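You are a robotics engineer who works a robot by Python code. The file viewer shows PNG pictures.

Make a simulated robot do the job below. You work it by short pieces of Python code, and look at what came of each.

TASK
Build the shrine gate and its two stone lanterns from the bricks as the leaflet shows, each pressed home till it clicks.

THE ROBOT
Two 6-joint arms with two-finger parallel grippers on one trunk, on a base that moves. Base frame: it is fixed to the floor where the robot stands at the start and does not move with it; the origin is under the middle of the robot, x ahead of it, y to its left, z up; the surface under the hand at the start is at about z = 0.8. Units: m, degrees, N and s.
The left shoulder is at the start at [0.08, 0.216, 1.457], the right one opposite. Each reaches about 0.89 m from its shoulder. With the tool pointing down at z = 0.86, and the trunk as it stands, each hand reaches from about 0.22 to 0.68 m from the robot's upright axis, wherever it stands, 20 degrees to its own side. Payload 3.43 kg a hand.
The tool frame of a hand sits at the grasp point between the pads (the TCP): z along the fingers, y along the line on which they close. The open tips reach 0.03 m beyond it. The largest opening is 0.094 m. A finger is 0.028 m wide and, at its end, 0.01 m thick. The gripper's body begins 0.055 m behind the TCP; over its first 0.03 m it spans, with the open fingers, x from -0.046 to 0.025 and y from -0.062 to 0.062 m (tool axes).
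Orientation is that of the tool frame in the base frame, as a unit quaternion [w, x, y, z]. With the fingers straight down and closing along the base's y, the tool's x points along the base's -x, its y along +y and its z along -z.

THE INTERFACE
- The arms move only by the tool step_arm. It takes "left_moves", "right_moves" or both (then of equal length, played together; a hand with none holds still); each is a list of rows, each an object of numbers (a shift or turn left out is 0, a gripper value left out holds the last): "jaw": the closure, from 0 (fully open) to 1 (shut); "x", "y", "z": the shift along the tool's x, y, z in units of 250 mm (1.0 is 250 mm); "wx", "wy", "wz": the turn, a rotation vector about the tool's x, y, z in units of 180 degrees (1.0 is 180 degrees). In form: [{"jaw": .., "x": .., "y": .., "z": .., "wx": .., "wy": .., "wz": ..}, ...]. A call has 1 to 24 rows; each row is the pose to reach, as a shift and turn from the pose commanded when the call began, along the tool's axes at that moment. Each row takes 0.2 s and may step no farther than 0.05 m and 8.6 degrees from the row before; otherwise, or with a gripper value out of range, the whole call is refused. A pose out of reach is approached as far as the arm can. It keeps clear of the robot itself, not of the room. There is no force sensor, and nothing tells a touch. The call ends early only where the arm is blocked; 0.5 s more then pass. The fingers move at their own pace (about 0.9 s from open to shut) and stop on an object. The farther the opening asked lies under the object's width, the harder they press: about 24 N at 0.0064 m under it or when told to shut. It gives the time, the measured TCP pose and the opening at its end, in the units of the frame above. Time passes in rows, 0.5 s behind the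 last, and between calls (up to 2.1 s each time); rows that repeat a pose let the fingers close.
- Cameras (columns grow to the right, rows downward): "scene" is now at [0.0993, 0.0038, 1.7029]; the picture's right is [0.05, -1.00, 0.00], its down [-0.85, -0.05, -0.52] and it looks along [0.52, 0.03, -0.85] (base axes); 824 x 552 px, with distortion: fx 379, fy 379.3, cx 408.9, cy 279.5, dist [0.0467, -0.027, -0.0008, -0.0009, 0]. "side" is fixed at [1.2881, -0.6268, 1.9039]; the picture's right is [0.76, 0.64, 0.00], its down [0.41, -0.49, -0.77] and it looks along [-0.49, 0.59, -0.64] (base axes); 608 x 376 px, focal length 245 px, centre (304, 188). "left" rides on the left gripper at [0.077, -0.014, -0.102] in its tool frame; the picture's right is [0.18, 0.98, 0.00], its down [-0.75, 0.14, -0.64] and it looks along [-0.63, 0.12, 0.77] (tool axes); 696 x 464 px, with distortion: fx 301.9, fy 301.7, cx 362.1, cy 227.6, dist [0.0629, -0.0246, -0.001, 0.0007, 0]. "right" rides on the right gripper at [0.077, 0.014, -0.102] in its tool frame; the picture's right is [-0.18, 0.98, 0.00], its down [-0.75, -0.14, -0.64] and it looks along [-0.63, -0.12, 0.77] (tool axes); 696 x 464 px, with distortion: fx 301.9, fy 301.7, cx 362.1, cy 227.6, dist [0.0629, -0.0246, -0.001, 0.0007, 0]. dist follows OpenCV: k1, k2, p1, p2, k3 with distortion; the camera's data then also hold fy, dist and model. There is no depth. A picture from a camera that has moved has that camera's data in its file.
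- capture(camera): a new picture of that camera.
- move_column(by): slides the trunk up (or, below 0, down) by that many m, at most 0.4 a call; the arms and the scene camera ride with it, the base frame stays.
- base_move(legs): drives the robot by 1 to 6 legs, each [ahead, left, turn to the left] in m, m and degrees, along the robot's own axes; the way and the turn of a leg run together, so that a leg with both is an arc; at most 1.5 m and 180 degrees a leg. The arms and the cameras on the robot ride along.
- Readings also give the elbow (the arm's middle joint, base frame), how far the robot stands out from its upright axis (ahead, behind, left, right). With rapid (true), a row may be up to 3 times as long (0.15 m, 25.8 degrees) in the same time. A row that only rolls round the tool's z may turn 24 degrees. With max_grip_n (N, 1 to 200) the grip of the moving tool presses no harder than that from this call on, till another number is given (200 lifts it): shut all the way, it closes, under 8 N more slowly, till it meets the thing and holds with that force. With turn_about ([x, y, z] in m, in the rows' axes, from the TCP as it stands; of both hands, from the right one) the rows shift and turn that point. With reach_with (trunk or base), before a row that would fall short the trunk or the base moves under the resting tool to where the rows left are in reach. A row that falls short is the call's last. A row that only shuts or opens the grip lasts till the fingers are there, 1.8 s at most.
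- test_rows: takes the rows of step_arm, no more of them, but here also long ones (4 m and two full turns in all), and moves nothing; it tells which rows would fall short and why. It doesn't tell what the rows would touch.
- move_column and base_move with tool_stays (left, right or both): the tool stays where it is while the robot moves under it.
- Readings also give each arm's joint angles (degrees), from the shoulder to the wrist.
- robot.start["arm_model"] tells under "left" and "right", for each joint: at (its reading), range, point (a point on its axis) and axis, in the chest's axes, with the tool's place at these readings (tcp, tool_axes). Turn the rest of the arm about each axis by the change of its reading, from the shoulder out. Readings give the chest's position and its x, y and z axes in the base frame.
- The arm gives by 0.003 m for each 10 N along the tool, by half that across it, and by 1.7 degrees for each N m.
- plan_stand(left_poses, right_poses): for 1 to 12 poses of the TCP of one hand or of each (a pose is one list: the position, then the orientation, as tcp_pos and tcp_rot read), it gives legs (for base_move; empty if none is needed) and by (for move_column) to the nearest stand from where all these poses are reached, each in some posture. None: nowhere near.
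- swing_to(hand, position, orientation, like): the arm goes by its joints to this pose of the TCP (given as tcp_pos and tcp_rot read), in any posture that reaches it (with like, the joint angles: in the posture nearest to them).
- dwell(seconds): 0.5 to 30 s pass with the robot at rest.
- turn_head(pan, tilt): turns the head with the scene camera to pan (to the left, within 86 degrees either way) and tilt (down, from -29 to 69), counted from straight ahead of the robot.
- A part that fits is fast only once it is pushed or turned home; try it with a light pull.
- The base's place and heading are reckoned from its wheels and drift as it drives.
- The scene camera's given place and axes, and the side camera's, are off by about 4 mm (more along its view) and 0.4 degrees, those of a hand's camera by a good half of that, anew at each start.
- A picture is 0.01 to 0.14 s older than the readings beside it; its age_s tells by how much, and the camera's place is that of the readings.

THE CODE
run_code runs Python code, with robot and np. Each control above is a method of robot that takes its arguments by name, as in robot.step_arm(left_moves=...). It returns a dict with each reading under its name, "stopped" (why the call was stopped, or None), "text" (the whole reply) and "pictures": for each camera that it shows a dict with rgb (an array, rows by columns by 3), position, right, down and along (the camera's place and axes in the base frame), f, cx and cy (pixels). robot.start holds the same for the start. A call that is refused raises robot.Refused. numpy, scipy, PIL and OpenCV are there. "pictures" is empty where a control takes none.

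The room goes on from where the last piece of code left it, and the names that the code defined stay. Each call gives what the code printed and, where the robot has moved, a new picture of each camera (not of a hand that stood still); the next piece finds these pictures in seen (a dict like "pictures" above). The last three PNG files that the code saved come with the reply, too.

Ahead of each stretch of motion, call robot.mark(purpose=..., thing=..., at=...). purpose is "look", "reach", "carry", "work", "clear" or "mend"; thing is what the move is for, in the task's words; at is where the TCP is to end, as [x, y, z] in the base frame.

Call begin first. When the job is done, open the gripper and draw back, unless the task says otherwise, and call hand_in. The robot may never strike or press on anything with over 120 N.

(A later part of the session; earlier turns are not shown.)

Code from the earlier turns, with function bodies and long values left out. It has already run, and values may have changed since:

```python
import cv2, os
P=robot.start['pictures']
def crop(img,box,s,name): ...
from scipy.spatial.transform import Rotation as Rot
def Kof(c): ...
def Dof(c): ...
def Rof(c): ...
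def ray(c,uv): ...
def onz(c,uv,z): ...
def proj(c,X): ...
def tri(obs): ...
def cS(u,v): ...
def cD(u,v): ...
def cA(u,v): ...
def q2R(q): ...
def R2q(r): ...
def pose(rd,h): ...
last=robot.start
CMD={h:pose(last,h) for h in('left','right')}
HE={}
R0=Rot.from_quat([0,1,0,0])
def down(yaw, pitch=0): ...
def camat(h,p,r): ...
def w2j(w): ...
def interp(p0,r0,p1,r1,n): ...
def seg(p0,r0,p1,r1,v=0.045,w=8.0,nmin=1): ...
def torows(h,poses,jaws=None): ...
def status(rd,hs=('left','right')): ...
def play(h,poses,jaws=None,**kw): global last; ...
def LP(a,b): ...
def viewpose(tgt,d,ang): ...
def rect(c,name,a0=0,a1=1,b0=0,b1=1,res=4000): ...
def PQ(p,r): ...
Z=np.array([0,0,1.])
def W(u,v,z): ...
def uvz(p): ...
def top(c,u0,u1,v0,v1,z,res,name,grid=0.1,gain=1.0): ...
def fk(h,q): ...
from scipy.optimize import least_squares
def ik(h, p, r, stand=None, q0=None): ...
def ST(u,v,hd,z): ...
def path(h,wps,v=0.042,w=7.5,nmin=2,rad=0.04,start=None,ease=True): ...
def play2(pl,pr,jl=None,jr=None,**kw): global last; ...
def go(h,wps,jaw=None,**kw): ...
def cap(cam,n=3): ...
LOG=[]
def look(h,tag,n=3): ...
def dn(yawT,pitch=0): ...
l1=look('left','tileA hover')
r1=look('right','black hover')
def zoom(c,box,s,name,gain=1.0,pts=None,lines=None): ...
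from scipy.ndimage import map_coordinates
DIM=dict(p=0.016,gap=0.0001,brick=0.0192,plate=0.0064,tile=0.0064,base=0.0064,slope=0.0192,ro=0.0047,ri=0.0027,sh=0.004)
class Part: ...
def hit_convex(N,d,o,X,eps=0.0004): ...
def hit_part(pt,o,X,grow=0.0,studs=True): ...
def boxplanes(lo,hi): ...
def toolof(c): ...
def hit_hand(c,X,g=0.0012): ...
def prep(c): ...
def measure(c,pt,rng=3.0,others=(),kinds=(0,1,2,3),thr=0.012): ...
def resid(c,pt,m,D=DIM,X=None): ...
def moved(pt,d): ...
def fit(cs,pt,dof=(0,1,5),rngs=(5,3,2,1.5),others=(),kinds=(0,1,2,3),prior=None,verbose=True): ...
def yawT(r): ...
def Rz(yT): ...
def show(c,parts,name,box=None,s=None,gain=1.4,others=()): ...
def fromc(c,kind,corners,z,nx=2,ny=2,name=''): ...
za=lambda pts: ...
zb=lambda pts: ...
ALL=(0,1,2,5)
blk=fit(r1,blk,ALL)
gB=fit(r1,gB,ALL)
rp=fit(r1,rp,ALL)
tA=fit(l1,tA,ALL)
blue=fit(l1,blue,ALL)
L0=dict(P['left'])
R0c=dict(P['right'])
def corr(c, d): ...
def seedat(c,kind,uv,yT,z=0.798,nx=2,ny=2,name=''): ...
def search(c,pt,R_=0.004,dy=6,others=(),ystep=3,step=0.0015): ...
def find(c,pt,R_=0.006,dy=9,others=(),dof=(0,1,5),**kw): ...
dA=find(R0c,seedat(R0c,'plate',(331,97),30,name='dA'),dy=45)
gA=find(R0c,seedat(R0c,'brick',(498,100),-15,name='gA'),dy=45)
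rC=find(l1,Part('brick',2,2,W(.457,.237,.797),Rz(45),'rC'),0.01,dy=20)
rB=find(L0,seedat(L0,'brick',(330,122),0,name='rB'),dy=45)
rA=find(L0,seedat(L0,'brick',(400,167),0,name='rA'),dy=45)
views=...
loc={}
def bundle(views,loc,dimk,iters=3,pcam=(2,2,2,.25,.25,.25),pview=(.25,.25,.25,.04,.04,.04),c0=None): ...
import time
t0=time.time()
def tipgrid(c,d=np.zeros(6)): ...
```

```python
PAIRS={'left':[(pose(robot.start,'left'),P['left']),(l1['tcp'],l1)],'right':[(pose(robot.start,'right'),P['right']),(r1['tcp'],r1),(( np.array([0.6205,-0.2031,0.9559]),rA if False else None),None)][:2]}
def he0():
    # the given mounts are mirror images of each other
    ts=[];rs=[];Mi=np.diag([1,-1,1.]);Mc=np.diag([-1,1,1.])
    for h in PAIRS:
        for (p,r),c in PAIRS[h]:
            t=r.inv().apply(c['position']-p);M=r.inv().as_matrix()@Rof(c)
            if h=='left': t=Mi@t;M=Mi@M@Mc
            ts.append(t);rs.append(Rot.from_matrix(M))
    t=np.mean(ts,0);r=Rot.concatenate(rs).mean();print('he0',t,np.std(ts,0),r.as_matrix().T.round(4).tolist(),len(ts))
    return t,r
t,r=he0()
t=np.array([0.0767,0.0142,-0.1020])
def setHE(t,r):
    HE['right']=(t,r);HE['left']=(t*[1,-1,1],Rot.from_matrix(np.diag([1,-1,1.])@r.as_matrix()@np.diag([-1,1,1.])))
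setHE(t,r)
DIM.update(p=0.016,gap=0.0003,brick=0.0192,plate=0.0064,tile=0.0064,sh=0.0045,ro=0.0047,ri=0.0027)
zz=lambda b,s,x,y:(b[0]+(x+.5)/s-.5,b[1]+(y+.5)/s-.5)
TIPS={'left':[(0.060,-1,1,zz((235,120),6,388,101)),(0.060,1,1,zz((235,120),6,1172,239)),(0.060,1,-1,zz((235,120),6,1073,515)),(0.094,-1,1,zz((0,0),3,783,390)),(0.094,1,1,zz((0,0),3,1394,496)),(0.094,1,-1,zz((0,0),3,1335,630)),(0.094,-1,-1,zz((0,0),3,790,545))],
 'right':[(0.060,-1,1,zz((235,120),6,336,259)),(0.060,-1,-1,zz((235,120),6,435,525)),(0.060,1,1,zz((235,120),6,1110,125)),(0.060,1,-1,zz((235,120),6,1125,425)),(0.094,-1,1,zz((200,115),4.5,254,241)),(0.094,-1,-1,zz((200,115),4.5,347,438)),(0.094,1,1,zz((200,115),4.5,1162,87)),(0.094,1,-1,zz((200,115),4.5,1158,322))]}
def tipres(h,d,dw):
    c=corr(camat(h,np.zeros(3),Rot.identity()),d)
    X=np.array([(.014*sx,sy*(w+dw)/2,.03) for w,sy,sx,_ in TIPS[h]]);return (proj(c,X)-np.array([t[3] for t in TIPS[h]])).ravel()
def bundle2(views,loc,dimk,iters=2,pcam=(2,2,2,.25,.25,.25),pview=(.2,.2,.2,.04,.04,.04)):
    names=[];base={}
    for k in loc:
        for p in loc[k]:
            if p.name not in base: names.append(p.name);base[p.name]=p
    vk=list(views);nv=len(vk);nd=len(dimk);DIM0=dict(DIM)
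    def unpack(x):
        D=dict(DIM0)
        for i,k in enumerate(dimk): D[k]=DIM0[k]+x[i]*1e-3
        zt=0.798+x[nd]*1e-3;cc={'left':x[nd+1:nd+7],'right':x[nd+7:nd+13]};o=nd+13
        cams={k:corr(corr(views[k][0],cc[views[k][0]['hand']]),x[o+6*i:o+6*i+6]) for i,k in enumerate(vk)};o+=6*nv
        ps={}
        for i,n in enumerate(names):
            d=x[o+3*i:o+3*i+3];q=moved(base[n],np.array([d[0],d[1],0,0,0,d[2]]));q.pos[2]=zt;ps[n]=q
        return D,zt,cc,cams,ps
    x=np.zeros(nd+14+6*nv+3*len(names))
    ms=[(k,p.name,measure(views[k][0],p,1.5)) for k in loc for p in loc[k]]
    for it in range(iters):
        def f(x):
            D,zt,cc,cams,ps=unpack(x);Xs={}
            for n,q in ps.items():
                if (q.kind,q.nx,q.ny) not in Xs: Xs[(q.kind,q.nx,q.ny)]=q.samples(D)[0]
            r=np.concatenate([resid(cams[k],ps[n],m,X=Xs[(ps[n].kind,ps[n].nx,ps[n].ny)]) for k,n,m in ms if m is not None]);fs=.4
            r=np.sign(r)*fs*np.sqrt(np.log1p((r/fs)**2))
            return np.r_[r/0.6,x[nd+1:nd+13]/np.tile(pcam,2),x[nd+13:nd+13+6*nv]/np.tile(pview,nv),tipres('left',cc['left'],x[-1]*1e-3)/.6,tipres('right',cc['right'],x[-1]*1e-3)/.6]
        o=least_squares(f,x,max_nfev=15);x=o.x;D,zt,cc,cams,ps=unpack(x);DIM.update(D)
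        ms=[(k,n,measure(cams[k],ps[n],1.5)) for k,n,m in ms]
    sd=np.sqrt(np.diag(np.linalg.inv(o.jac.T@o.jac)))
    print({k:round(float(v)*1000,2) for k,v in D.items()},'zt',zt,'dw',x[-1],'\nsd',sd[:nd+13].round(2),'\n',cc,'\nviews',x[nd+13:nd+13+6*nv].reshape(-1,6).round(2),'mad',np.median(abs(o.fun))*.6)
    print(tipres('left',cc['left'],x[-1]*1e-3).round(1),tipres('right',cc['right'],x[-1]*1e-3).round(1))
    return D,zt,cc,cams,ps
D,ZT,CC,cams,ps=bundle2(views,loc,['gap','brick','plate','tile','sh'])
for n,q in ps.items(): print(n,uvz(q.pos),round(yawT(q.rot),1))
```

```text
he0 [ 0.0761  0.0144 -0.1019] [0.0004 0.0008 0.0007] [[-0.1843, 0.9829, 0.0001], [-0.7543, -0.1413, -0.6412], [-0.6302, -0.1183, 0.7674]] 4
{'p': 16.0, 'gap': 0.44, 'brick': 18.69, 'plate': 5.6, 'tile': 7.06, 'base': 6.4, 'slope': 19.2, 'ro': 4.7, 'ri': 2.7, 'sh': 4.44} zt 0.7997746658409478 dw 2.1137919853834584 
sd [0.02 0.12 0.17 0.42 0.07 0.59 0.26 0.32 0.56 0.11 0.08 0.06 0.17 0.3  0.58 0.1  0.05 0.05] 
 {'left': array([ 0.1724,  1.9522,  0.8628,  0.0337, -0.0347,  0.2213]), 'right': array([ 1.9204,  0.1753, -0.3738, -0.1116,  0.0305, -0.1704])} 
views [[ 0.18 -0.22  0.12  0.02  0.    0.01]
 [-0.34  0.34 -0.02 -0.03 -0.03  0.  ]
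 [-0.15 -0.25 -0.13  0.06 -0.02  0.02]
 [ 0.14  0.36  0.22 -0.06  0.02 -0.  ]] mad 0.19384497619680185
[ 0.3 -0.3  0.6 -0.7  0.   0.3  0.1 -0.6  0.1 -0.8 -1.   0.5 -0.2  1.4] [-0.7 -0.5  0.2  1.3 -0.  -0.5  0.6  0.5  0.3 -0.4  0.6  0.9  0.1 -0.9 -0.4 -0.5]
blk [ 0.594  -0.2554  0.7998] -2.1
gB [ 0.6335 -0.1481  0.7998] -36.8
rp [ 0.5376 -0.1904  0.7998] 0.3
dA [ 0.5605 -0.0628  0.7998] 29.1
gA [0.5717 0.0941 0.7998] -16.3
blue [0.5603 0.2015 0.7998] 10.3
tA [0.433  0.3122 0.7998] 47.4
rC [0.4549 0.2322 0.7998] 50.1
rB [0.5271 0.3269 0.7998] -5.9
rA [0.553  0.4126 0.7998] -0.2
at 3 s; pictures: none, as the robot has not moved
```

```python
DIM.update(gap=0.0004,brick=0.0190,plate=0.0062,tile=0.0064,sh=0.0045)
PARTS={n:q for n,q in ps.items()}
def look(h,tag,n=3,sync=True):
    g=cap(h,n);g['hand']=h;g['tag']=tag;g['tcp']=pose(last,h);g['cmd']=CMD[h];g['w']=last[h+'_grip_width']+0.002
    PAIRS[h].append((g['tcp'],{k:g[k] for k in('position','right','down','along')}))
    p,r=toolof(g);g['tool']=(p,r)
    print(h,tag,'cam-tool minus cmd mm',((p-CMD[h][0])*1e3).round(2),'deg',np.degrees((r*CMD[h][1].inv()).as_rotvec()).round(2),'| reading minus cam-tool',((g['tcp'][0]-p)*1e3).round(2),'w',last[h+'_grip_width'])
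    c=corr(g,CC[h]);c['given']=g;LOG.append(c)
    if sync: CMD[h]=(p,r)
    return c
_toolof=toolof
def toolof(c):
    if 'tool' in c: return c['tool']
    h=c['hand'];r=Rot.from_matrix(Rof(c))*HE[h][1].inv();return c['position']-r.apply(HE[h][0]),r
CMD['left']=toolof(l1);CMD['right']=toolof(r1)
def gyaw(pt,near,sym=90):
    y=yawT(pt.rot);return y+np.round((near-y)/sym)*sym
pl=PARTS['tA'].pos+Z*(0.030+0.0033);pr=PARTS['blk'].pos+Z*(0.030+0.007)
robot.mark(purpose='reach',thing='tan tile and black brick',at=pl.tolist())
rd=play2(path('left',[(pl+Z*.03,dn(47.4)),(pl,dn(47.4))],v=0.03),path('right',[(pr+Z*.03,dn(-2.1)),(pr,dn(-2.1))],v=0.03),w2j(0.05),w2j(0.05));status(rd)
l2=look('left','tileA grasp');r2=look('right','black grasp')
a=fit(l2,PARTS['tA'],ALL);b=fit(r2,PARTS['blk'],ALL)
show(l2,[PARTS['tA']],'a.png',box=(260,110,470,270));show(r2,[PARTS['blk']],'b.png',box=(260,110,470,270));
```

```text
left tcp [0.47   0.2546 0.8342] err mm [-0.1  1.6  1.1] rot err [ 0.19 -0.18  0.23] w 0.0502 j [5.6, 6.5, 0.0, 79.0, -0.1, -85.3, 34.6]
right tcp [ 0.556  -0.333   0.8376] err mm [ 0.4 -2.2  0.8] rot err [-0.22  0.13  0.08] w 0.0499 j [13.7, 24.9, 0.0, 53.5, -0.4, -78.5, -4.1]
stopped None clock 4.7 base [0.0021, 0.0001, -0.1] chest [-0.0002, 0.0, 1.4567]
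left tileA grasp cam-tool minus cmd mm [-0.17  0.47  0.7 ] deg [ 0.16 -0.23  0.25] | reading minus cam-tool [0.12 1.1  0.43] w 0.0502
right black grasp cam-tool minus cmd mm [-0.13 -1.57  1.9 ] deg [-0.28  0.12  0.26] | reading minus cam-tool [ 0.54 -0.64 -1.08] w 0.0499
fit tA uvz [0.4319 0.3114 0.8013] yawT 47.20 d [-1.22 -0.69  1.54 -0.16] n 77 mad 0.20
fit blk uvz [ 0.5942 -0.2555  0.8003] yawT -2.02 d [ 0.14 -0.06  0.52  0.09] n 180 mad 0.24
at 5 s; pictures: scene, right, left, side, a.png, b.png
```

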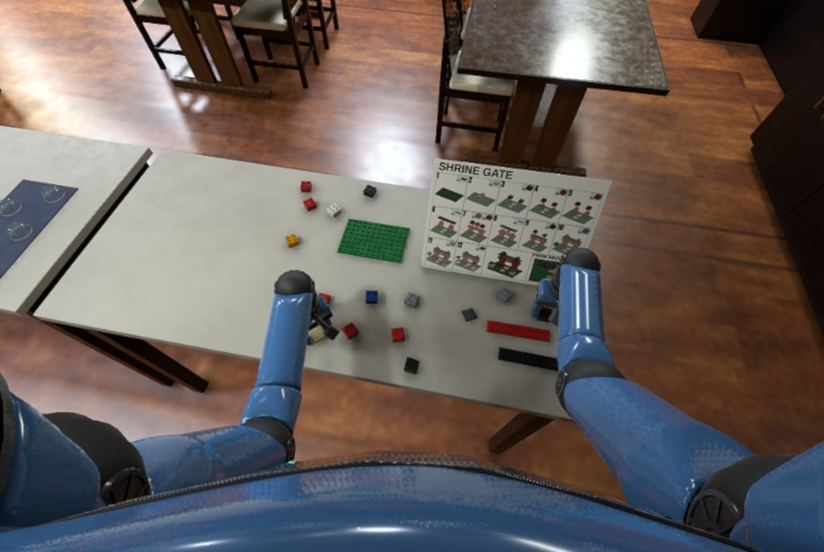

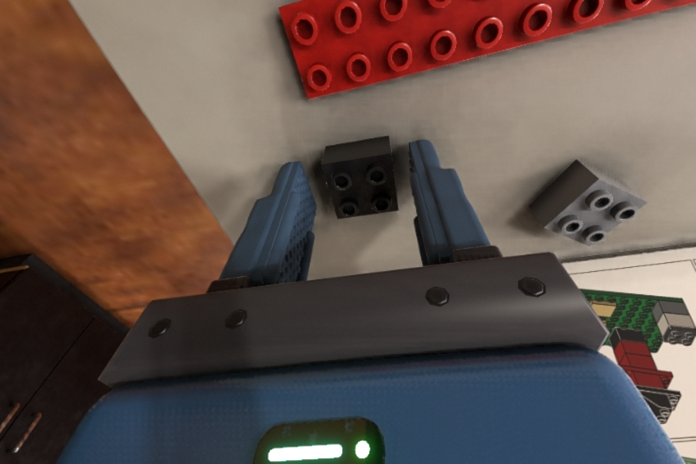

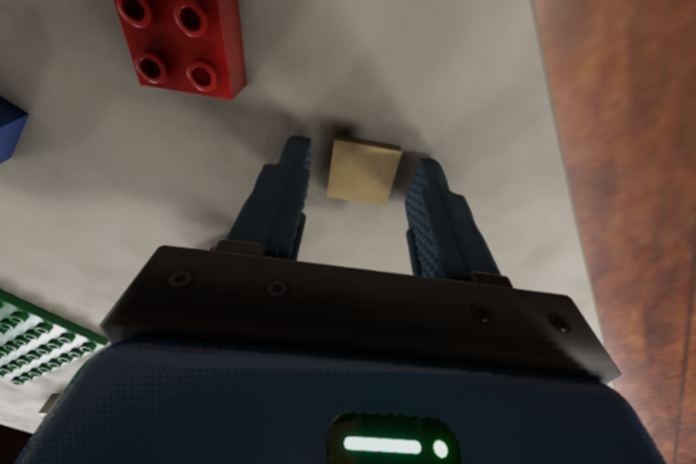

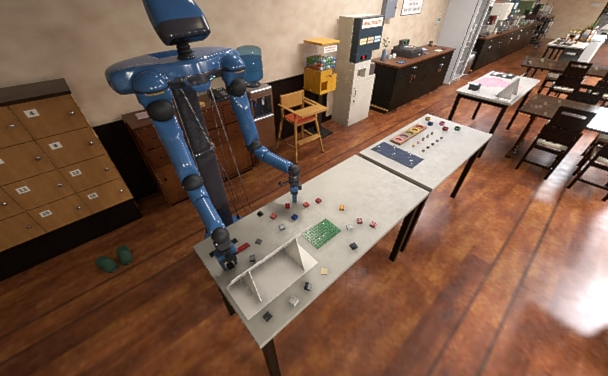

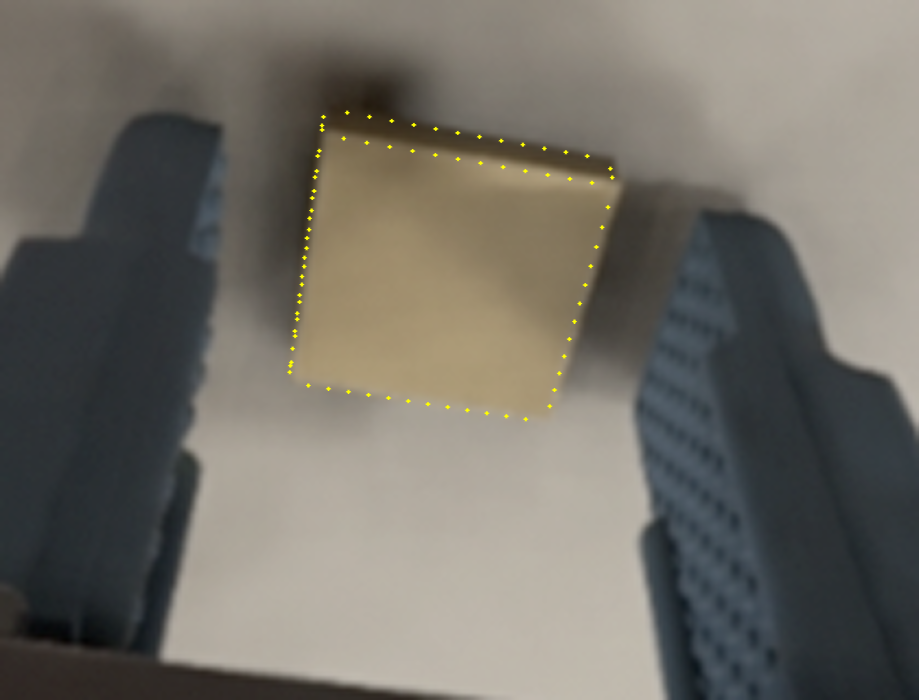

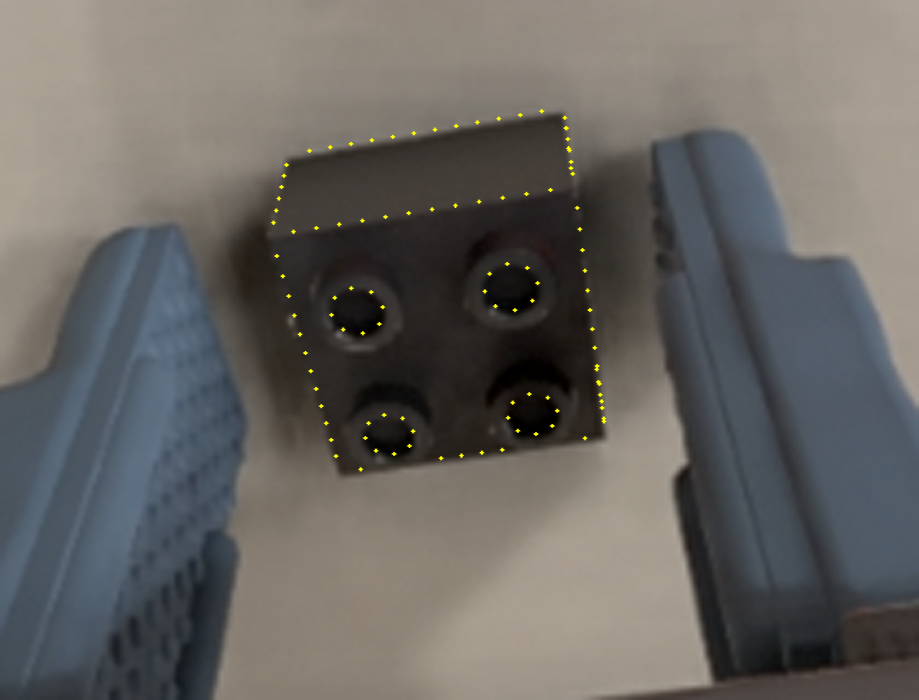

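```python
for h,c in(('left',l2),('right',r2)): print(h,(seen[h]['position']-c['given']['position'])*1e3, c['given']['age_s'])
GAM=0.6
def prep(c):
    if c.get('Fg')!=GAM:
        f=c['rgb'].astype(np.float32)/255
        c['F']=cv2.GaussianBlur((f+0.02)**0.6,(0,0),0.5);c['G']=cv2.GaussianBlur((f+0.002)**GAM,(0,0),0.5);c['Fg']=GAM
    return c['F']
_measure=measure
def measure(c,pt,rng=3.0,others=(),kinds=(0,1,2,3),thr=0.012):
    m=_measure(c,pt,rng,others,kinds,thr)
    if m is None or len(m['idx'])==0 or rng>2.01: return m
    s=np.arange(-1.75,1.751,.25);n=m['n'];t=np.c_[n[:,1],-n[:,0]];pr=0
    for off in(-.6,0,.6):
        Q=m['q'][:,None]+n[:,None]*s[None,:,None]+t[:,None]*off
        pr=pr+np.stack([map_coordinates(c['G'][...,k],[Q[...,1],Q[...,0]],order=1,mode='nearest') for k in range(3)],-1)/3
    dg=pr[:,2:]-pr[:,:-2];e=dg[:,len(s)//2-1];g=np.maximum((dg*e[:,None]).sum(2),0);g=np.maximum(g-0.35*g.max(1,keepdims=True),0)
    so=(g*s[1:-1]).sum(1)/(g.sum(1)+1e-12)
    m['q']=m['q']+n*np.clip(so,-.7,.7)[:,None];return m
for GAM in(0.6,1.0,1.6,2.2):
    out=[]
    for c,n in((l2,'tA'),(l1,'tA'),(r2,'blk'),(r1,'blk'),(l1,'blue'),(r2,'gB'),(r2,'rp'),(l2,'rC')):
        pt=fit(c,PARTS[n],(0,1,5),verbose=False);m=measure(c,pt,1.5)
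        def f(x):
            D=dict(DIM);D['gap']=x[3]*1e-3;D[pt.kind]=x[4]*1e-3;r=resid(c,moved(pt,np.array([x[0],x[1],0,0,0,x[2]])),m,D);return np.r_[r,(x[4]-DIM[pt.kind]*1e3)*.1]
        o=least_squares(f,[0,0,0,.3,DIM[pt.kind]*1e3],loss='cauchy',f_scale=.4);out.append((n,round(o.x[3],2),round(o.x[4],2),round(np.median(abs(o.fun)),2)))
    print(GAM,[tuple(map(lambda z:z if isinstance(z,str) else float(z),t)) for t in out])
```

```text
left [0. 0. 0.] 0.047
right [0. 0. 0.] 0.052
Traceback (most recent call last):
  File "code18", line 26, in <module>
    o=least_squares(f,[0,0,0,.3,DIM[pt.kind]*1e3],loss='cauchy',f_scale=.4);out.append((n,round(o.x[3],2),round(o.x[4],2),round(np.median(abs(o.fun)),2)))
  File "code18", line 25, in f
    D=dict(DIM);D['gap']=x[3]*1e-3;D[pt.kind]=x[4]*1e-3;r=resid(c,moved(pt,np.array([x[0],x[1],0,0,0,x[2]])),m,D);return np.r_[r,(x[4]-DIM[pt.kind]*1e3)*.1]
                                                          ~~~~~^^^^^^^^^^^^^^^^^^^^^^^^^^^^^^^^^^^^^^^^^^^^^^^^^^
  File "code12", line 104, in resid
    return ((proj(c,pt.w(X[m['idx']]))-m['q'])*m['n']).sum(1)*m['w']
                         ~^^^^^^^^^^
IndexError: index 200 is out of bounds for axis 0 with size 200
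at 5 s; pictures: none, as the robot has not moved
```

```python
for GAM in(0.6,1.0,1.6,2.2):
    out=[]
    for c,n in((l2,'tA'),(l1,'tA'),(r2,'blk'),(r1,'blk'),(l1,'blue'),(r2,'gB'),(r2,'rp'),(l2,'rC')):
        pt=fit(c,PARTS[n],(0,1,5),verbose=False);m=measure(c,pt,1.5);h0=DIM[pt.kind]*1e3
        def f(x):
            D=dict(DIM);D['gap']=x[3]*1e-3;D[pt.kind]=x[4]*1e-3;r=resid(c,moved(pt,np.array([x[0],x[1],0,0,0,x[2]])),m,D);return np.r_[r,(x[4]-h0)*.1]
        o=least_squares(f,[0,0,0,.3,h0],loss='cauchy',f_scale=.4,bounds=([-9,-9,-9,-2,h0-3],[9,9,9,2,h0+3]));out.append('%s %.2f %.2f %.2f'%(n,o.x[3],o.x[4],np.median(abs(o.fun))))
    print(GAM,out)
```

```text
0.6 ['tA 0.09 5.62 0.13', 'tA 0.24 6.14 0.06', 'blk 0.31 18.81 0.20', 'blk 0.50 18.54 0.16', 'blue 0.42 18.54 0.16', 'gB 0.38 19.06 0.17', 'rp 0.44 6.58 0.31', 'rC 0.52 19.09 0.28']
1.0 ['tA 0.16 5.82 0.10', 'tA 0.30 6.46 0.06', 'blk 0.28 18.87 0.21', 'blk 0.45 18.60 0.17', 'blue 0.41 18.67 0.18', 'gB 0.39 19.12 0.17', 'rp 0.39 6.57 0.32', 'rC 0.47 19.08 0.27']
1.6 ['tA 0.24 6.09 0.10', 'tA 0.38 6.92 0.06', 'blk 0.23 18.94 0.25', 'blk 0.39 18.69 0.17', 'blue 0.38 18.84 0.19', 'gB 0.38 19.21 0.23', 'rp 0.32 6.51 0.37', 'rC 0.42 19.10 0.32']
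2.2 ['tA 0.31 6.34 0.07', 'tA 0.46 7.34 0.07', 'blk 0.19 19.01 0.28', 'blk 0.34 18.79 0.17', 'blue 0.36 18.98 0.22', 'gB 0.37 19.31 0.24', 'rp 0.27 6.45 0.41', 'rC 0.39 19.16 0.36']
at 5 s; pictures: none, as the robot has not moved
```

```python
GAM=1.8;DIM.update(gap=0.0003,brick=0.0192,plate=0.0064,tile=0.0064)
PARTS['tA']=fit(l2,PARTS['tA']);PARTS['blk']=fit(r2,PARTS['blk'])
pl=PARTS['tA'].pos+Z*(0.030+0.0026);pr=PARTS['blk'].pos+Z*(0.030+0.007)
print((pl-CMD['left'][0])*1e3,(pr-CMD['right'][0])*1e3)
a=[(pl,dn(47.3))]*4;b=[(pr,dn(-2.1))]*4
rd=play2(a,b,[w2j(.042),w2j(.036),1,1],[w2j(.042),w2j(.036),1,1]);status(rd)
l3=look('left','tileA closed');r3=look('right','black closed')
def inhand(c,pt):
    p,r=toolof(c);t=r.inv().apply(pt.pos-p);rr=r.inv()*pt.rot
    print('in hand',pt.name,'mm',(t*1e3).round(2),'tilt/yaw',np.degrees((rr.inv()*R0).as_rotvec()).round(2));return t,rr
a=fit(l3,PARTS['tA']);b=fit(r3,PARTS['blk']);inhand(l3,a);inhand(r3,b)
show(l3,[a],'a.png',box=(260,110,470,270));show(r3,[b],'b.png',box=(260,110,470,270));
```

```text
fit tA uvz [0.4324 0.3122 0.7998] yawT 47.29 d [-0.64  0.05 -0.07] n 77 mad 0.10
fit blk uvz [ 0.5944 -0.2555  0.7998] yawT -1.92 d [ 0.37 -0.14  0.19] n 179 mad 0.27
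[-0.4615 -0.4281 -1.3975] [ 0.5015  1.43   -1.9004]
left tcp [0.469  0.2544 0.8319] err mm [-0.4  1.3 -0.5] rot err [-0.32 -0.12 -0.18] w 0.0308 j [5.8, 6.4, 0.0, 78.8, 0.4, -85.1, 33.9]
right tcp [ 0.5544 -0.331   0.8364] err mm [-1.6 -0.1 -0.4] rot err [ 0.03  0.34 -0.38] w 0.0307 j [13.7, 25.2, 0.0, 52.5, 0.1, -78.0, -3.7]
stopped None clock 6.1 base [0.0021, 0.0001, -0.1] chest [-0.0002, 0.0, 1.4567]
left tileA closed cam-tool minus cmd mm [-0.52 -0.7   0.87] deg [-0.38 -0.16 -0.08] | reading minus cam-tool [ 0.1   2.03 -1.34] w 0.0308
right black closed cam-tool minus cmd mm [-1.18 -0.81 -1.44] deg [ 0.08  0.26 -0.45] | reading minus cam-tool [-0.38  0.73  1.07] w 0.0307
fit tA uvz [0.4308 0.3133 0.7998] yawT 47.59 d [-1.37  1.3   0.3 ] n 47 mad 0.13
fit blk uvz [ 0.5936 -0.256   0.7998] yawT -2.60 d [-0.91 -0.38 -0.68] n 117 mad 0.21
in hand tA mm [-0.7   2.31 33.45] tilt/yaw [-0.39  0.12 -0.36]
in hand blk mm [-0.37  0.45 35.56] tilt/yaw [0.03 0.27 0.04]
at 6 s; pictures: scene, right, left, side, a.png, b.png
```

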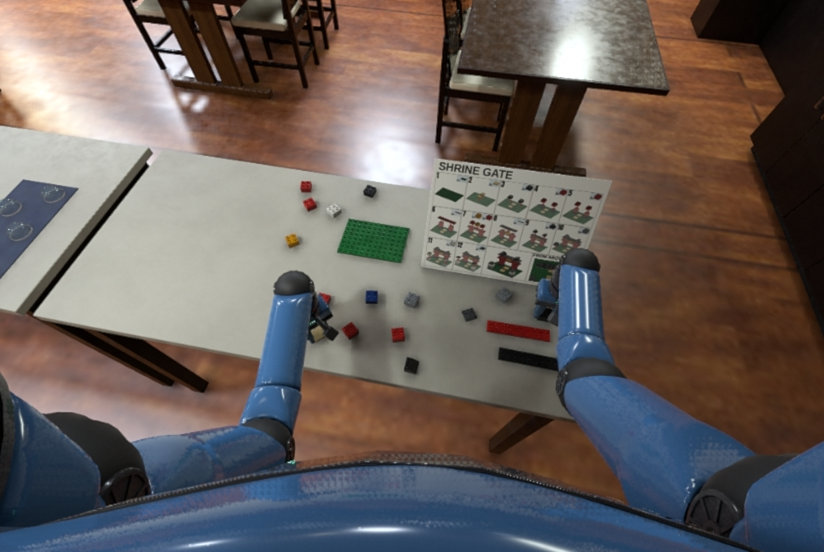

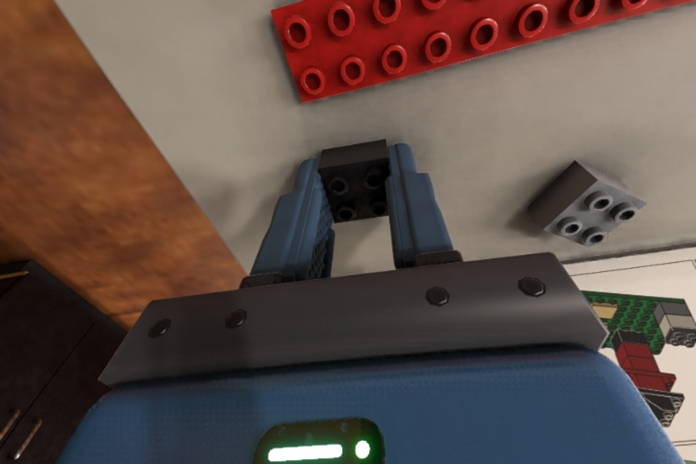

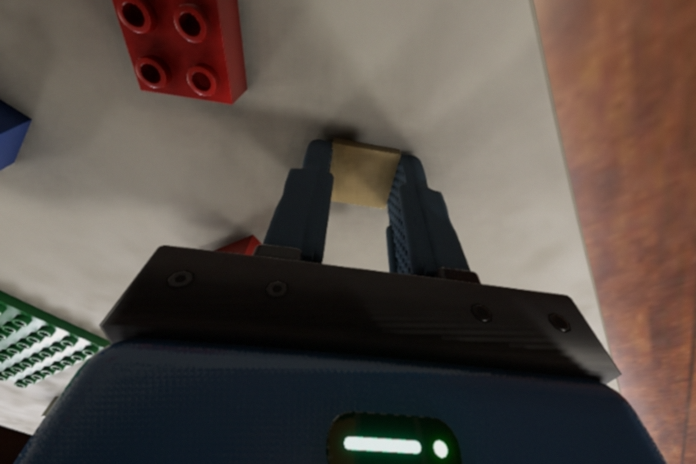

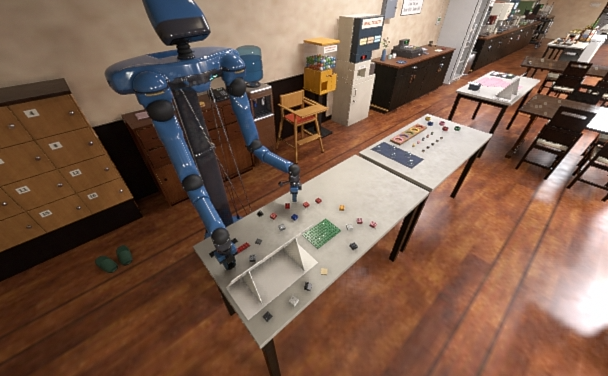

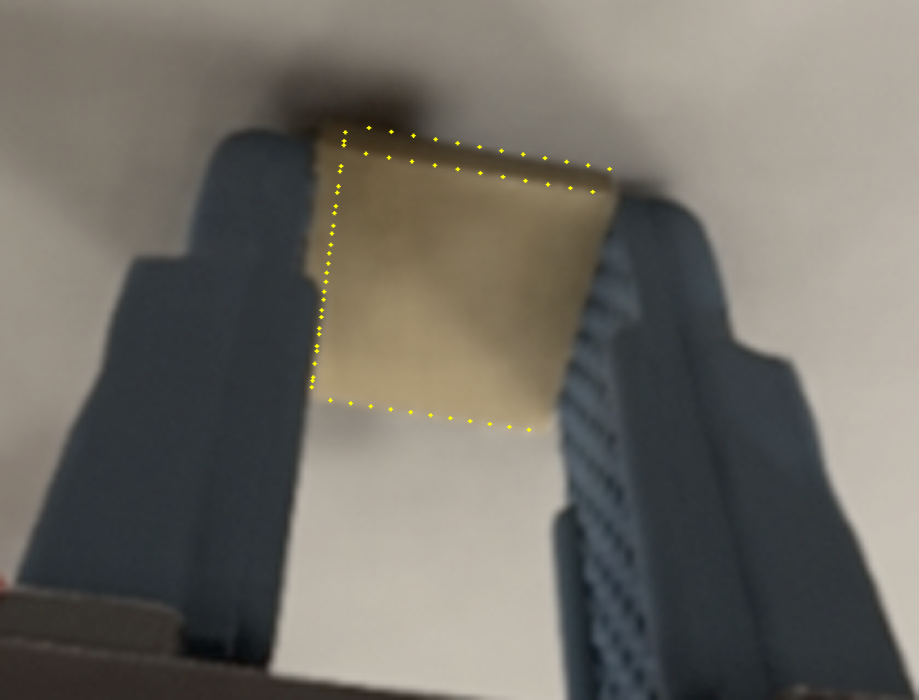

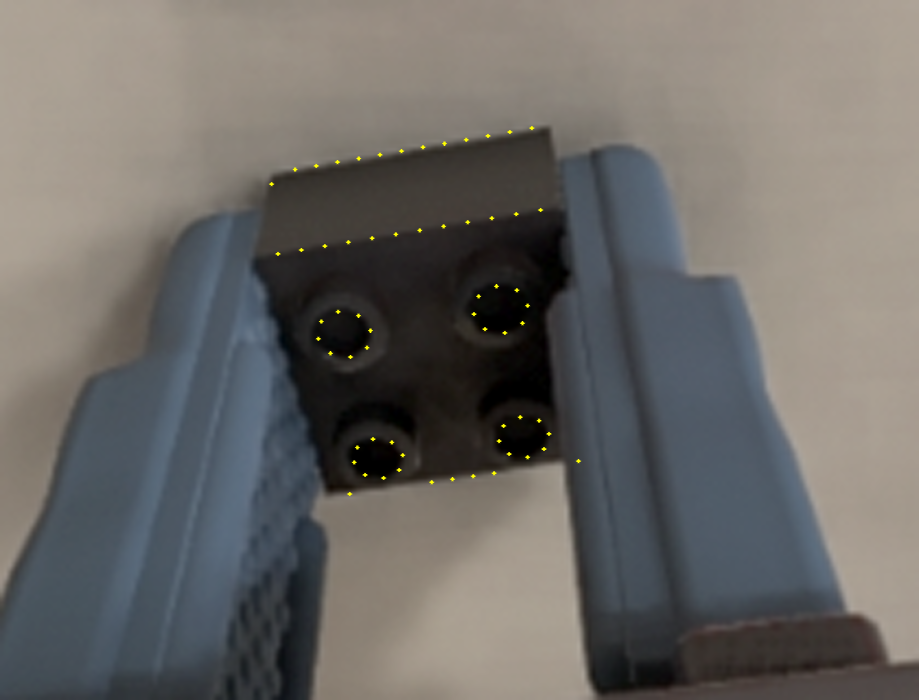

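```python
def fitcam(c,parts,rngs=(4,2.5,1.5),others=(),prior=(3,3,3,.3,.3,.3),verbose=True,kinds=(0,1,2,3),about=None):
    """correct the camera pose (world shift mm, world turn deg about the TCP) against fixed parts"""
    p0,r0=toolof(c);Xs=[p.samples()[0] for p in parts]
    def mk(x):
        e=dict(c);Rr=Rot.from_rotvec(np.radians(x[3:]));e['position']=p0+Rr.apply(c['position']-p0)+x[:3]*1e-3
        e['right'],e['down'],e['along']=(Rr.as_matrix()@Rof(c)).T;e['tool']=(p0+x[:3]*1e-3,Rr*r0);return e
    prep(c);x=np.zeros(6);e=c
    for rg in rngs:
        ms=[measure(e,p,rg,[q for q in list(parts)+list(others) if q is not p],kinds) for p in parts]
        def f(x):
            e=mk(x);r=np.concatenate([resid(e,p,m,X=X) for p,m,X in zip(parts,ms,Xs) if m is not None and len(m['idx'])]);fs=max(.3,rg/5)
            return np.r_[np.sign(r)*fs*np.sqrt(np.log1p((r/fs)**2)),x/np.array(prior)*.6]
        o=least_squares(f,x,max_nfev=30);x=o.x;e=mk(x)
    if verbose: print('cam corr',x.round(2),'n',len(o.fun)-6,'mad %.2f'%np.median(abs(o.fun)))
    return e
rp2=fit(r2,PARTS['rp']);gB2=fit(r2,PARTS['gB']);rC2=fit(l2,PARTS['rC'])
for c in(r2,r3):
    e=fitcam(c,[rp2,gB2],prior=(3,3,3,1,1,1));print(' true-cmd',(e['tool'][0]-c['cmd'][0])*1e3,'true-reading',(e['tool'][0]-c['tcp'][0])*1e3)
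r1c=corr(r1,CC['right']);r1c['tool']=toolof(r1);e=fitcam(r1c,[rp2,gB2,PARTS['blk']],prior=(3,3,3,1,1,1))
for c in(l2,l3):
    e=fitcam(c,[rC2],prior=(3,3,3,.2,.2,.2));print(' true-cmd',(e['tool'][0]-c['cmd'][0])*1e3,'true-reading',(e['tool'][0]-c['tcp'][0])*1e3)
```

```text
fit rp uvz [ 0.5375 -0.1905  0.7998] yawT 0.41 d [-0.08 -0.    0.07] n 290 mad 0.42
fit gB uvz [ 0.634  -0.1474  0.7998] yawT -36.74 d [0.58 0.65 0.05] n 146 mad 0.23
fit rC uvz [0.454  0.2319 0.7998] yawT 49.79 d [-0.98 -0.14 -0.28] n 126 mad 0.35
cam corr [ 0.1  -0.09 -0.52  0.24 -0.06  0.05] n 436 mad 0.26
 true-cmd [-0.0356 -1.6611  1.3843] true-reading [-0.4401  0.5545  0.559 ]
cam corr [ 1.    0.88  0.15  0.44 -0.1   0.26] n 446 mad 0.25
 true-cmd [-0.1822  0.0686 -1.2912] true-reading [ 1.3824  0.1429 -0.9166]
cam corr [-0.23 -0.95  1.24  0.26 -0.27  0.14] n 683 mad 0.20
cam corr [-0.4   0.08  0.86  0.05  0.04 -0.02] n 130 mad 0.25
 true-cmd [-0.5702  0.5551  1.5551] true-reading [-0.5154 -1.0199  0.4298]
cam corr [ 0.08  0.52 -0.14  0.07  0.03  0.04] n 138 mad 0.24
 true-cmd [-0.4396 -0.1837  0.7269] true-reading [-0.0202 -1.5131  1.2016]
at 6 s; pictures: none, as the robot has not moved
```

```python
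def blend(h,p,r,a):
    p0,r0=CMD[h];CMD[h]=(p0+(p-p0)*a,Rot.from_rotvec((r*r0.inv()).as_rotvec()*a)*r0)
def avg(a,b): return (a[0]+b[0])/2,Rot.concatenate([a[1],b[1]]).mean()
for h,c in(('left',l3),('right',r3)): CMD[h]=avg(avg(c['tool'],c['tcp']),c['cmd'])
def look(h,tag,n=3,a=0.25,quiet=False):
    g=cap(h,n);g['hand']=h;g['tag']=tag;g['tcp']=pose(last,h);g['cmd']=CMD[h];g['w']=last[h+'_grip_width']+0.002
    PAIRS[h].append((g['tcp'],{k:g[k] for k in('position','right','down','along')}))
    p,r=toolof(g);g['camtool']=(p,r);m=avg((p,r),g['tcp'])
    if not quiet: print(h,tag,'meas-cmd mm',((m[0]-CMD[h][0])*1e3).round(2),'deg',np.degrees((m[1]*CMD[h][1].inv()).as_rotvec()).round(2),'| rd-cam',((g['tcp'][0]-p)*1e3).round(1),'w',last[h+'_grip_width'])
    if a>0: blend(h,*m,a);t=CMD[h]
    else: t=m
    k=camat(h,*t);e=dict(g)
    for key in('position','right','down','along'): e[key]=k[key]
    e['tool']=t;c=corr(e,CC[h]);LOG.append(c);return c
def basepose(rd=None):
    x,y,hd=(rd or last)['robot x, y, heading'];return np.array([x,y,0]),Rot.from_euler('z',hd,degrees=True)
def leg(a,b):
    """a,b: (u,v,headingT) -> twist leg"""
    th=np.radians(b[2]-a[2]);d=Rot.from_euler('z',-a[2],degrees=True).apply([b[0]-a[0],b[1]-a[1],0])[:2]
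    if abs(th)>1e-6:
        Vm=np.array([[np.sin(th),-(1-np.cos(th))],[1-np.cos(th),np.sin(th)]])/th;d=np.linalg.solve(Vm,d)
    return [float(d[0]),float(d[1]),float(b[2]-a[2])]
def here():
    x,y,hd=last['robot x, y, heading'];q=uvz([x,y,0]);return (q[0],q[1],hd+7.5)
def drive(pts):
    global last
    p0,r0=basepose();a=here();legs=[]
    for b in pts:
        b=(b[0],b[1],a[2]+(b[2]-a[2]+180)%360-180);legs.append(leg(a,b));a=b
    print('legs',np.round(legs,3).tolist())
    last=robot.base_move(legs=legs);p1,r1_=basepose()
    for h in CMD:
        p,r=CMD[h];CMD[h]=(p1+(r1_*r0.inv()).apply(p-p0),r1_*r0.inv()*r)
    print('now',np.round(here(),3),'stopped',last['stopped'],'stands out',last['stands out']);return last
HELD={'left':PARTS['tA'],'right':PARTS['blk']}
tl=(np.array([0.31,0.20,0.94]),down(0));tr=(np.array([0.31,-0.20,0.94]),down(0))
a=path('left',[(CMD['left'][0]+Z*.07,CMD['left'][1]),tl]);b=path('right',[(CMD['right'][0]+Z*.07,CMD['right'][1]),tr])
print(robot.test_rows(left_moves=torows('left',a))['text'],robot.test_rows(right_moves=torows('right',b))['text'])
robot.mark(purpose='carry',thing='tan tile and black brick',at=tl[0].tolist())
rd=play2(a,b,1,1);status(rd)
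if rd['left_grip_width']>0.028 and rd['right_grip_width']>0.028:
    l4=look('left','travel');r4=look('right','travel')
    robot.mark(purpose='carry',thing='tan tile and black brick',at=W(.47,-.67,.94).tolist())
    rd=drive([(-0.01,-0.30,0),(0.67-0.68*np.cos(np.pi/4),-0.30-0.68*np.sin(np.pi/4),45)]);status(rd)
```

```text
every row is in reach every row is in reach
left tcp [0.3099 0.2002 0.9397] err mm [-0.1  0.2 -0.3] rot err [-0.   -0.11 -0.23] w 0.0308 j [-4.0, -19.6, 0.0, 123.9, -0.1, -104.2, 3.8]
right tcp [ 0.3106 -0.1994  0.9399] err mm [ 0.6  0.6 -0.1] rot err [ 0.11 -0.23 -0.23] w 0.0307 j [-4.1, -19.7, 0.0, 123.7, 0.1, -103.8, 4.2]
stopped None clock 8.6 base [0.0021, 0.0001, -0.1] chest [0.0001, 0.0, 1.4567]
left travel meas-cmd mm [ 0.72 -0.23 -0.19] deg [ 0.01 -0.14 -0.22] | rd-cam [-1.6  0.9 -0.2] w 0.0308
right travel meas-cmd mm [ 0.31  1.05 -0.82] deg [ 0.08 -0.22 -0.22] | rd-cam [ 0.6 -0.9  1.4] w 0.0307
legs [[-0.031, -0.299, -7.4], [0.0, -0.534, 45.0]]
now [ 0.186 -0.766 45.   ] stopped None stands out [0.356, 0.359, 0.359, 0.365]
left tcp [ 0.2066 -0.44    0.9397] err mm [-0.3 -2.2 -0.3] rot err [ 0.05 -0.19  0.01] w 0.0308 j [-3.9, -19.6, 0.0, 123.9, -0.1, -104.2, 3.8]
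right tcp [ 0.4502 -0.7568  0.9384] err mm [-0.4 -2.3 -1.4] rot err [ 0.24 -0.11 -0.1 ] w 0.0307 j [-4.0, -19.7, 0.0, 123.7, 0.1, -103.8, 4.2]
stopped None clock 14.3 base [0.0847, -0.7841, 37.5] chest [0.0832, -0.7864, 1.4565]
at 14 s; pictures: scene, right, left, side
```

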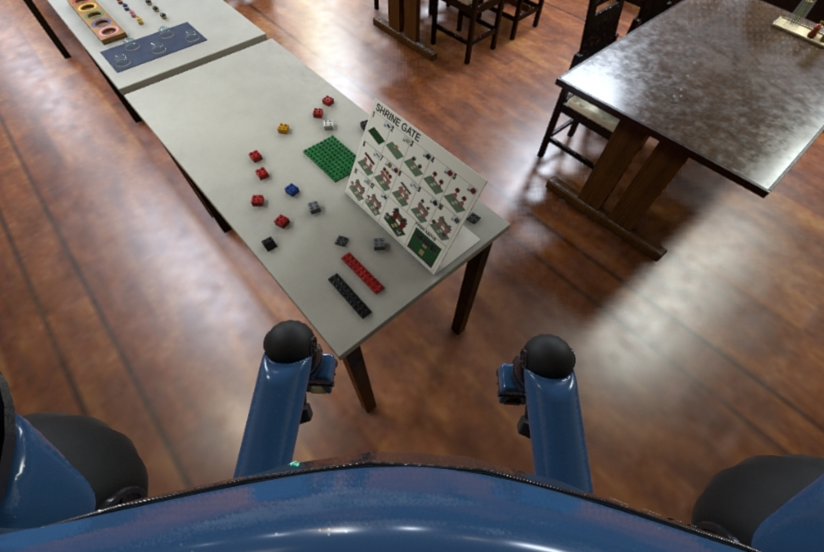

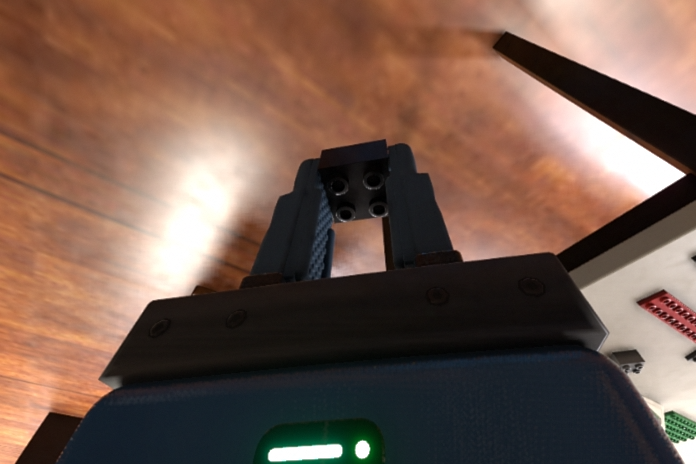

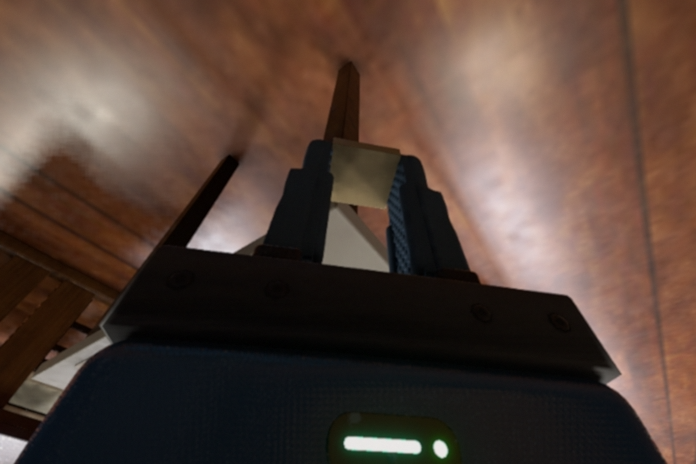

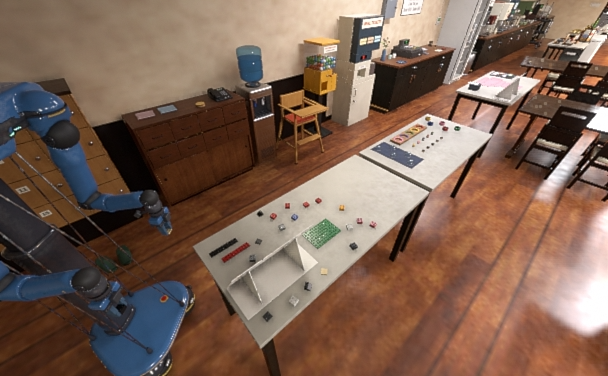

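```python
S3=cap('scene');D3=cap('side')
top(D3,-0.4,0.8,-1.4,-0.2,0.15,700,'a.png',0.1,1.4)
top(S3,0.2,2.4,-1.2,1.2,0.0,420,'b.png',0.2,1.2)
top(S3,0.3,1.05,-0.4,0.65,0.81,1100,'c.png')
print(uvz(onz(S3,[(369,410),(457,332),(226,230),(660,259),(548,188)],0)),uvz(onz(S3,[(341,357),(510,224)],0.8)),uvz(onz(S3,[(557,80),(768,193)],0.75)))
print(uvz(onz(D3,[(112,325),(148,350),(158,322)],0.2)))
```

```text
[[ 0.378  -0.2988  0.    ]
 [ 0.9238 -0.2973  0.    ]
 [ 0.3944  1.0135  0.    ]
 [ 2.0427 -0.7222  0.    ]
 [ 2.0235  0.0035  0.    ]] [[ 0.3457 -0.3404  0.8   ]
 [ 0.9843 -0.3418  0.8   ]] [[ 1.7764  0.0612  0.75  ]
 [ 1.769  -0.8115  0.75  ]]
[[ 0.0377 -0.9363  0.2   ]
 [ 0.3462 -0.8077  0.2   ]
 [ 0.2197 -0.7093  0.2   ]]
at 14 s; pictures: a.png, b.png, c.png
```

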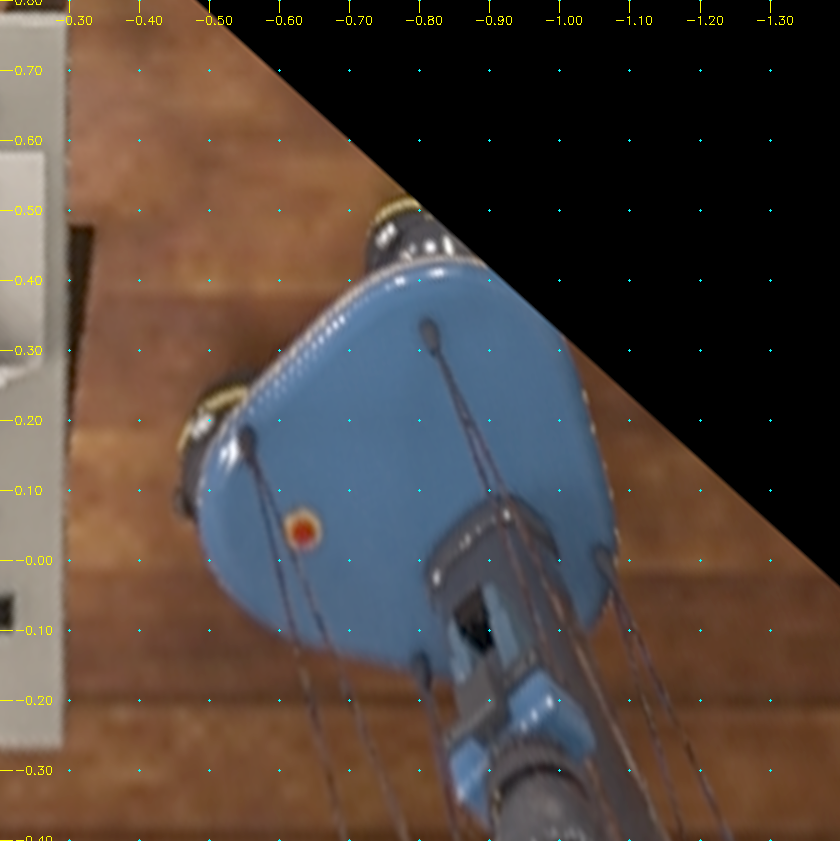

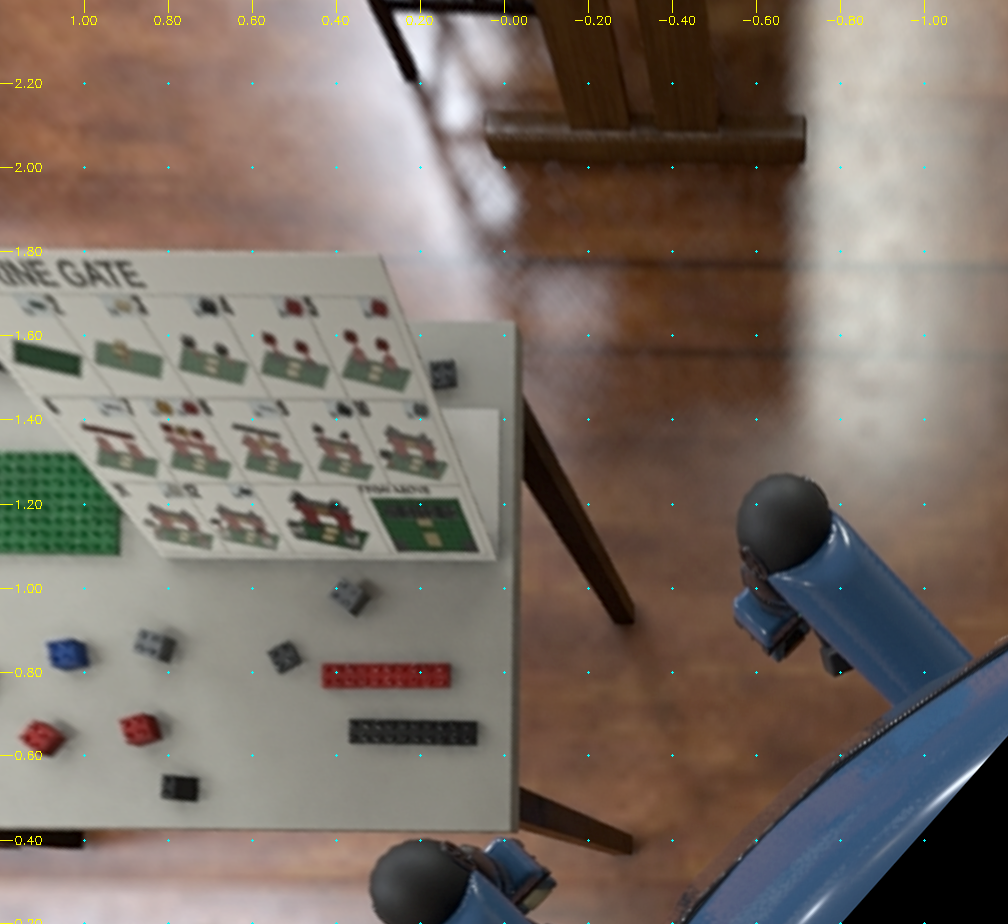

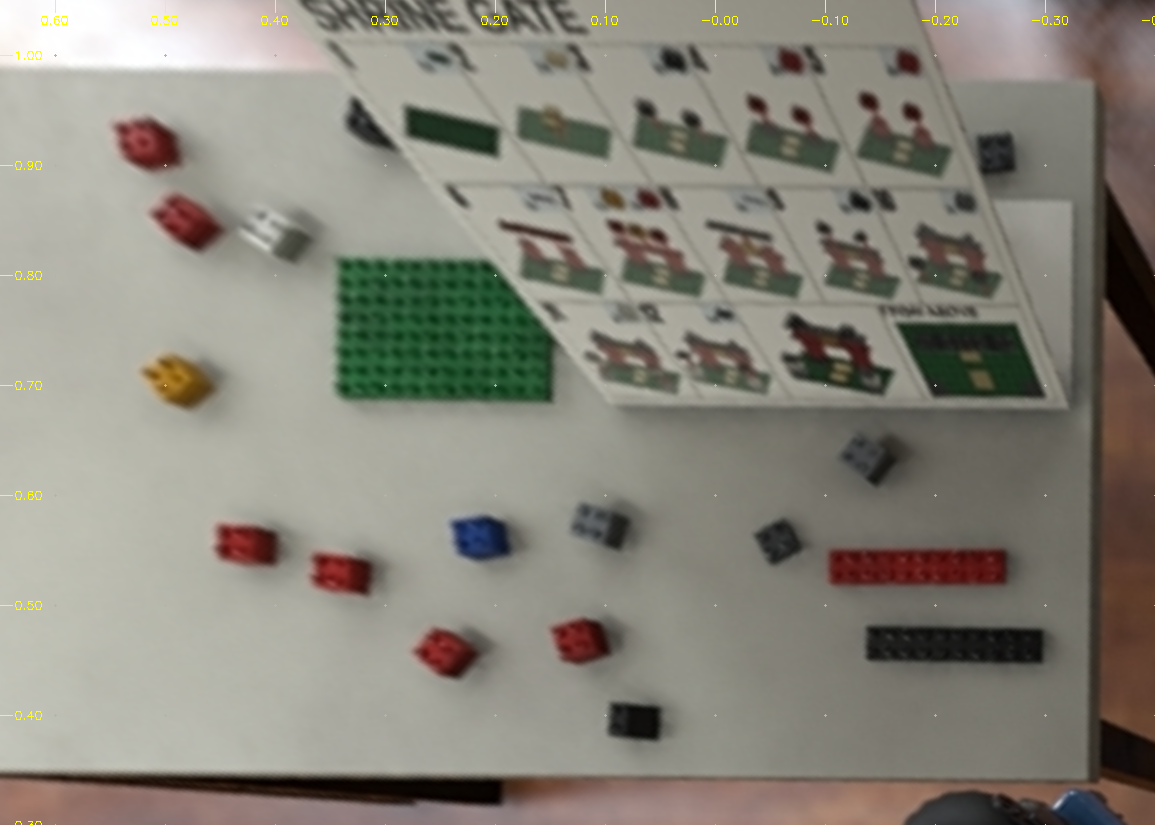

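```python
robot.mark(purpose='carry',thing='tan tile and black brick',at=W(.94,.10,.94).tolist())
cir=lambda a:(0.67-0.68*np.cos(np.radians(a)),-0.30-0.68*np.sin(np.radians(a)),a)
rd=drive([cir(112),cir(180),(1.25,0.30,180)]);status(rd)
S4=cap('scene');top(S4,0.3,1.05,-0.4,0.65,0.81,1300,'a.png');
```

```text
legs [[-0.014, -0.801, 67.0], [-0.0, -0.807, 68.0], [0.1, -0.6, 0.0]]
now [  1.215   0.287 181.5  ] stopped None stands out [0.356, 0.377, 0.364, 0.379]
left tcp [ 0.9134 -0.0434  0.9397] err mm [-1.9 -1.9 -0.3] rot err [ 0.01  0.19 -0.23] w 0.0308 j [-3.9, -19.6, 0.0, 123.9, 0.0, -104.2, 3.8]
right tcp [0.9544 0.3547 0.9378] err mm [-2.1 -1.3 -2. ] rot err [ 0.14  0.17 -0.12] w 0.0307 j [-4.0, -19.7, 0.0, 123.7, 0.1, -103.8, 4.2]
stopped None clock 27.6 base [1.2423, 0.1256, 174.0] chest [1.2424, 0.124, 1.4565]
at 28 s; pictures: scene, right, left, side, a.png
```

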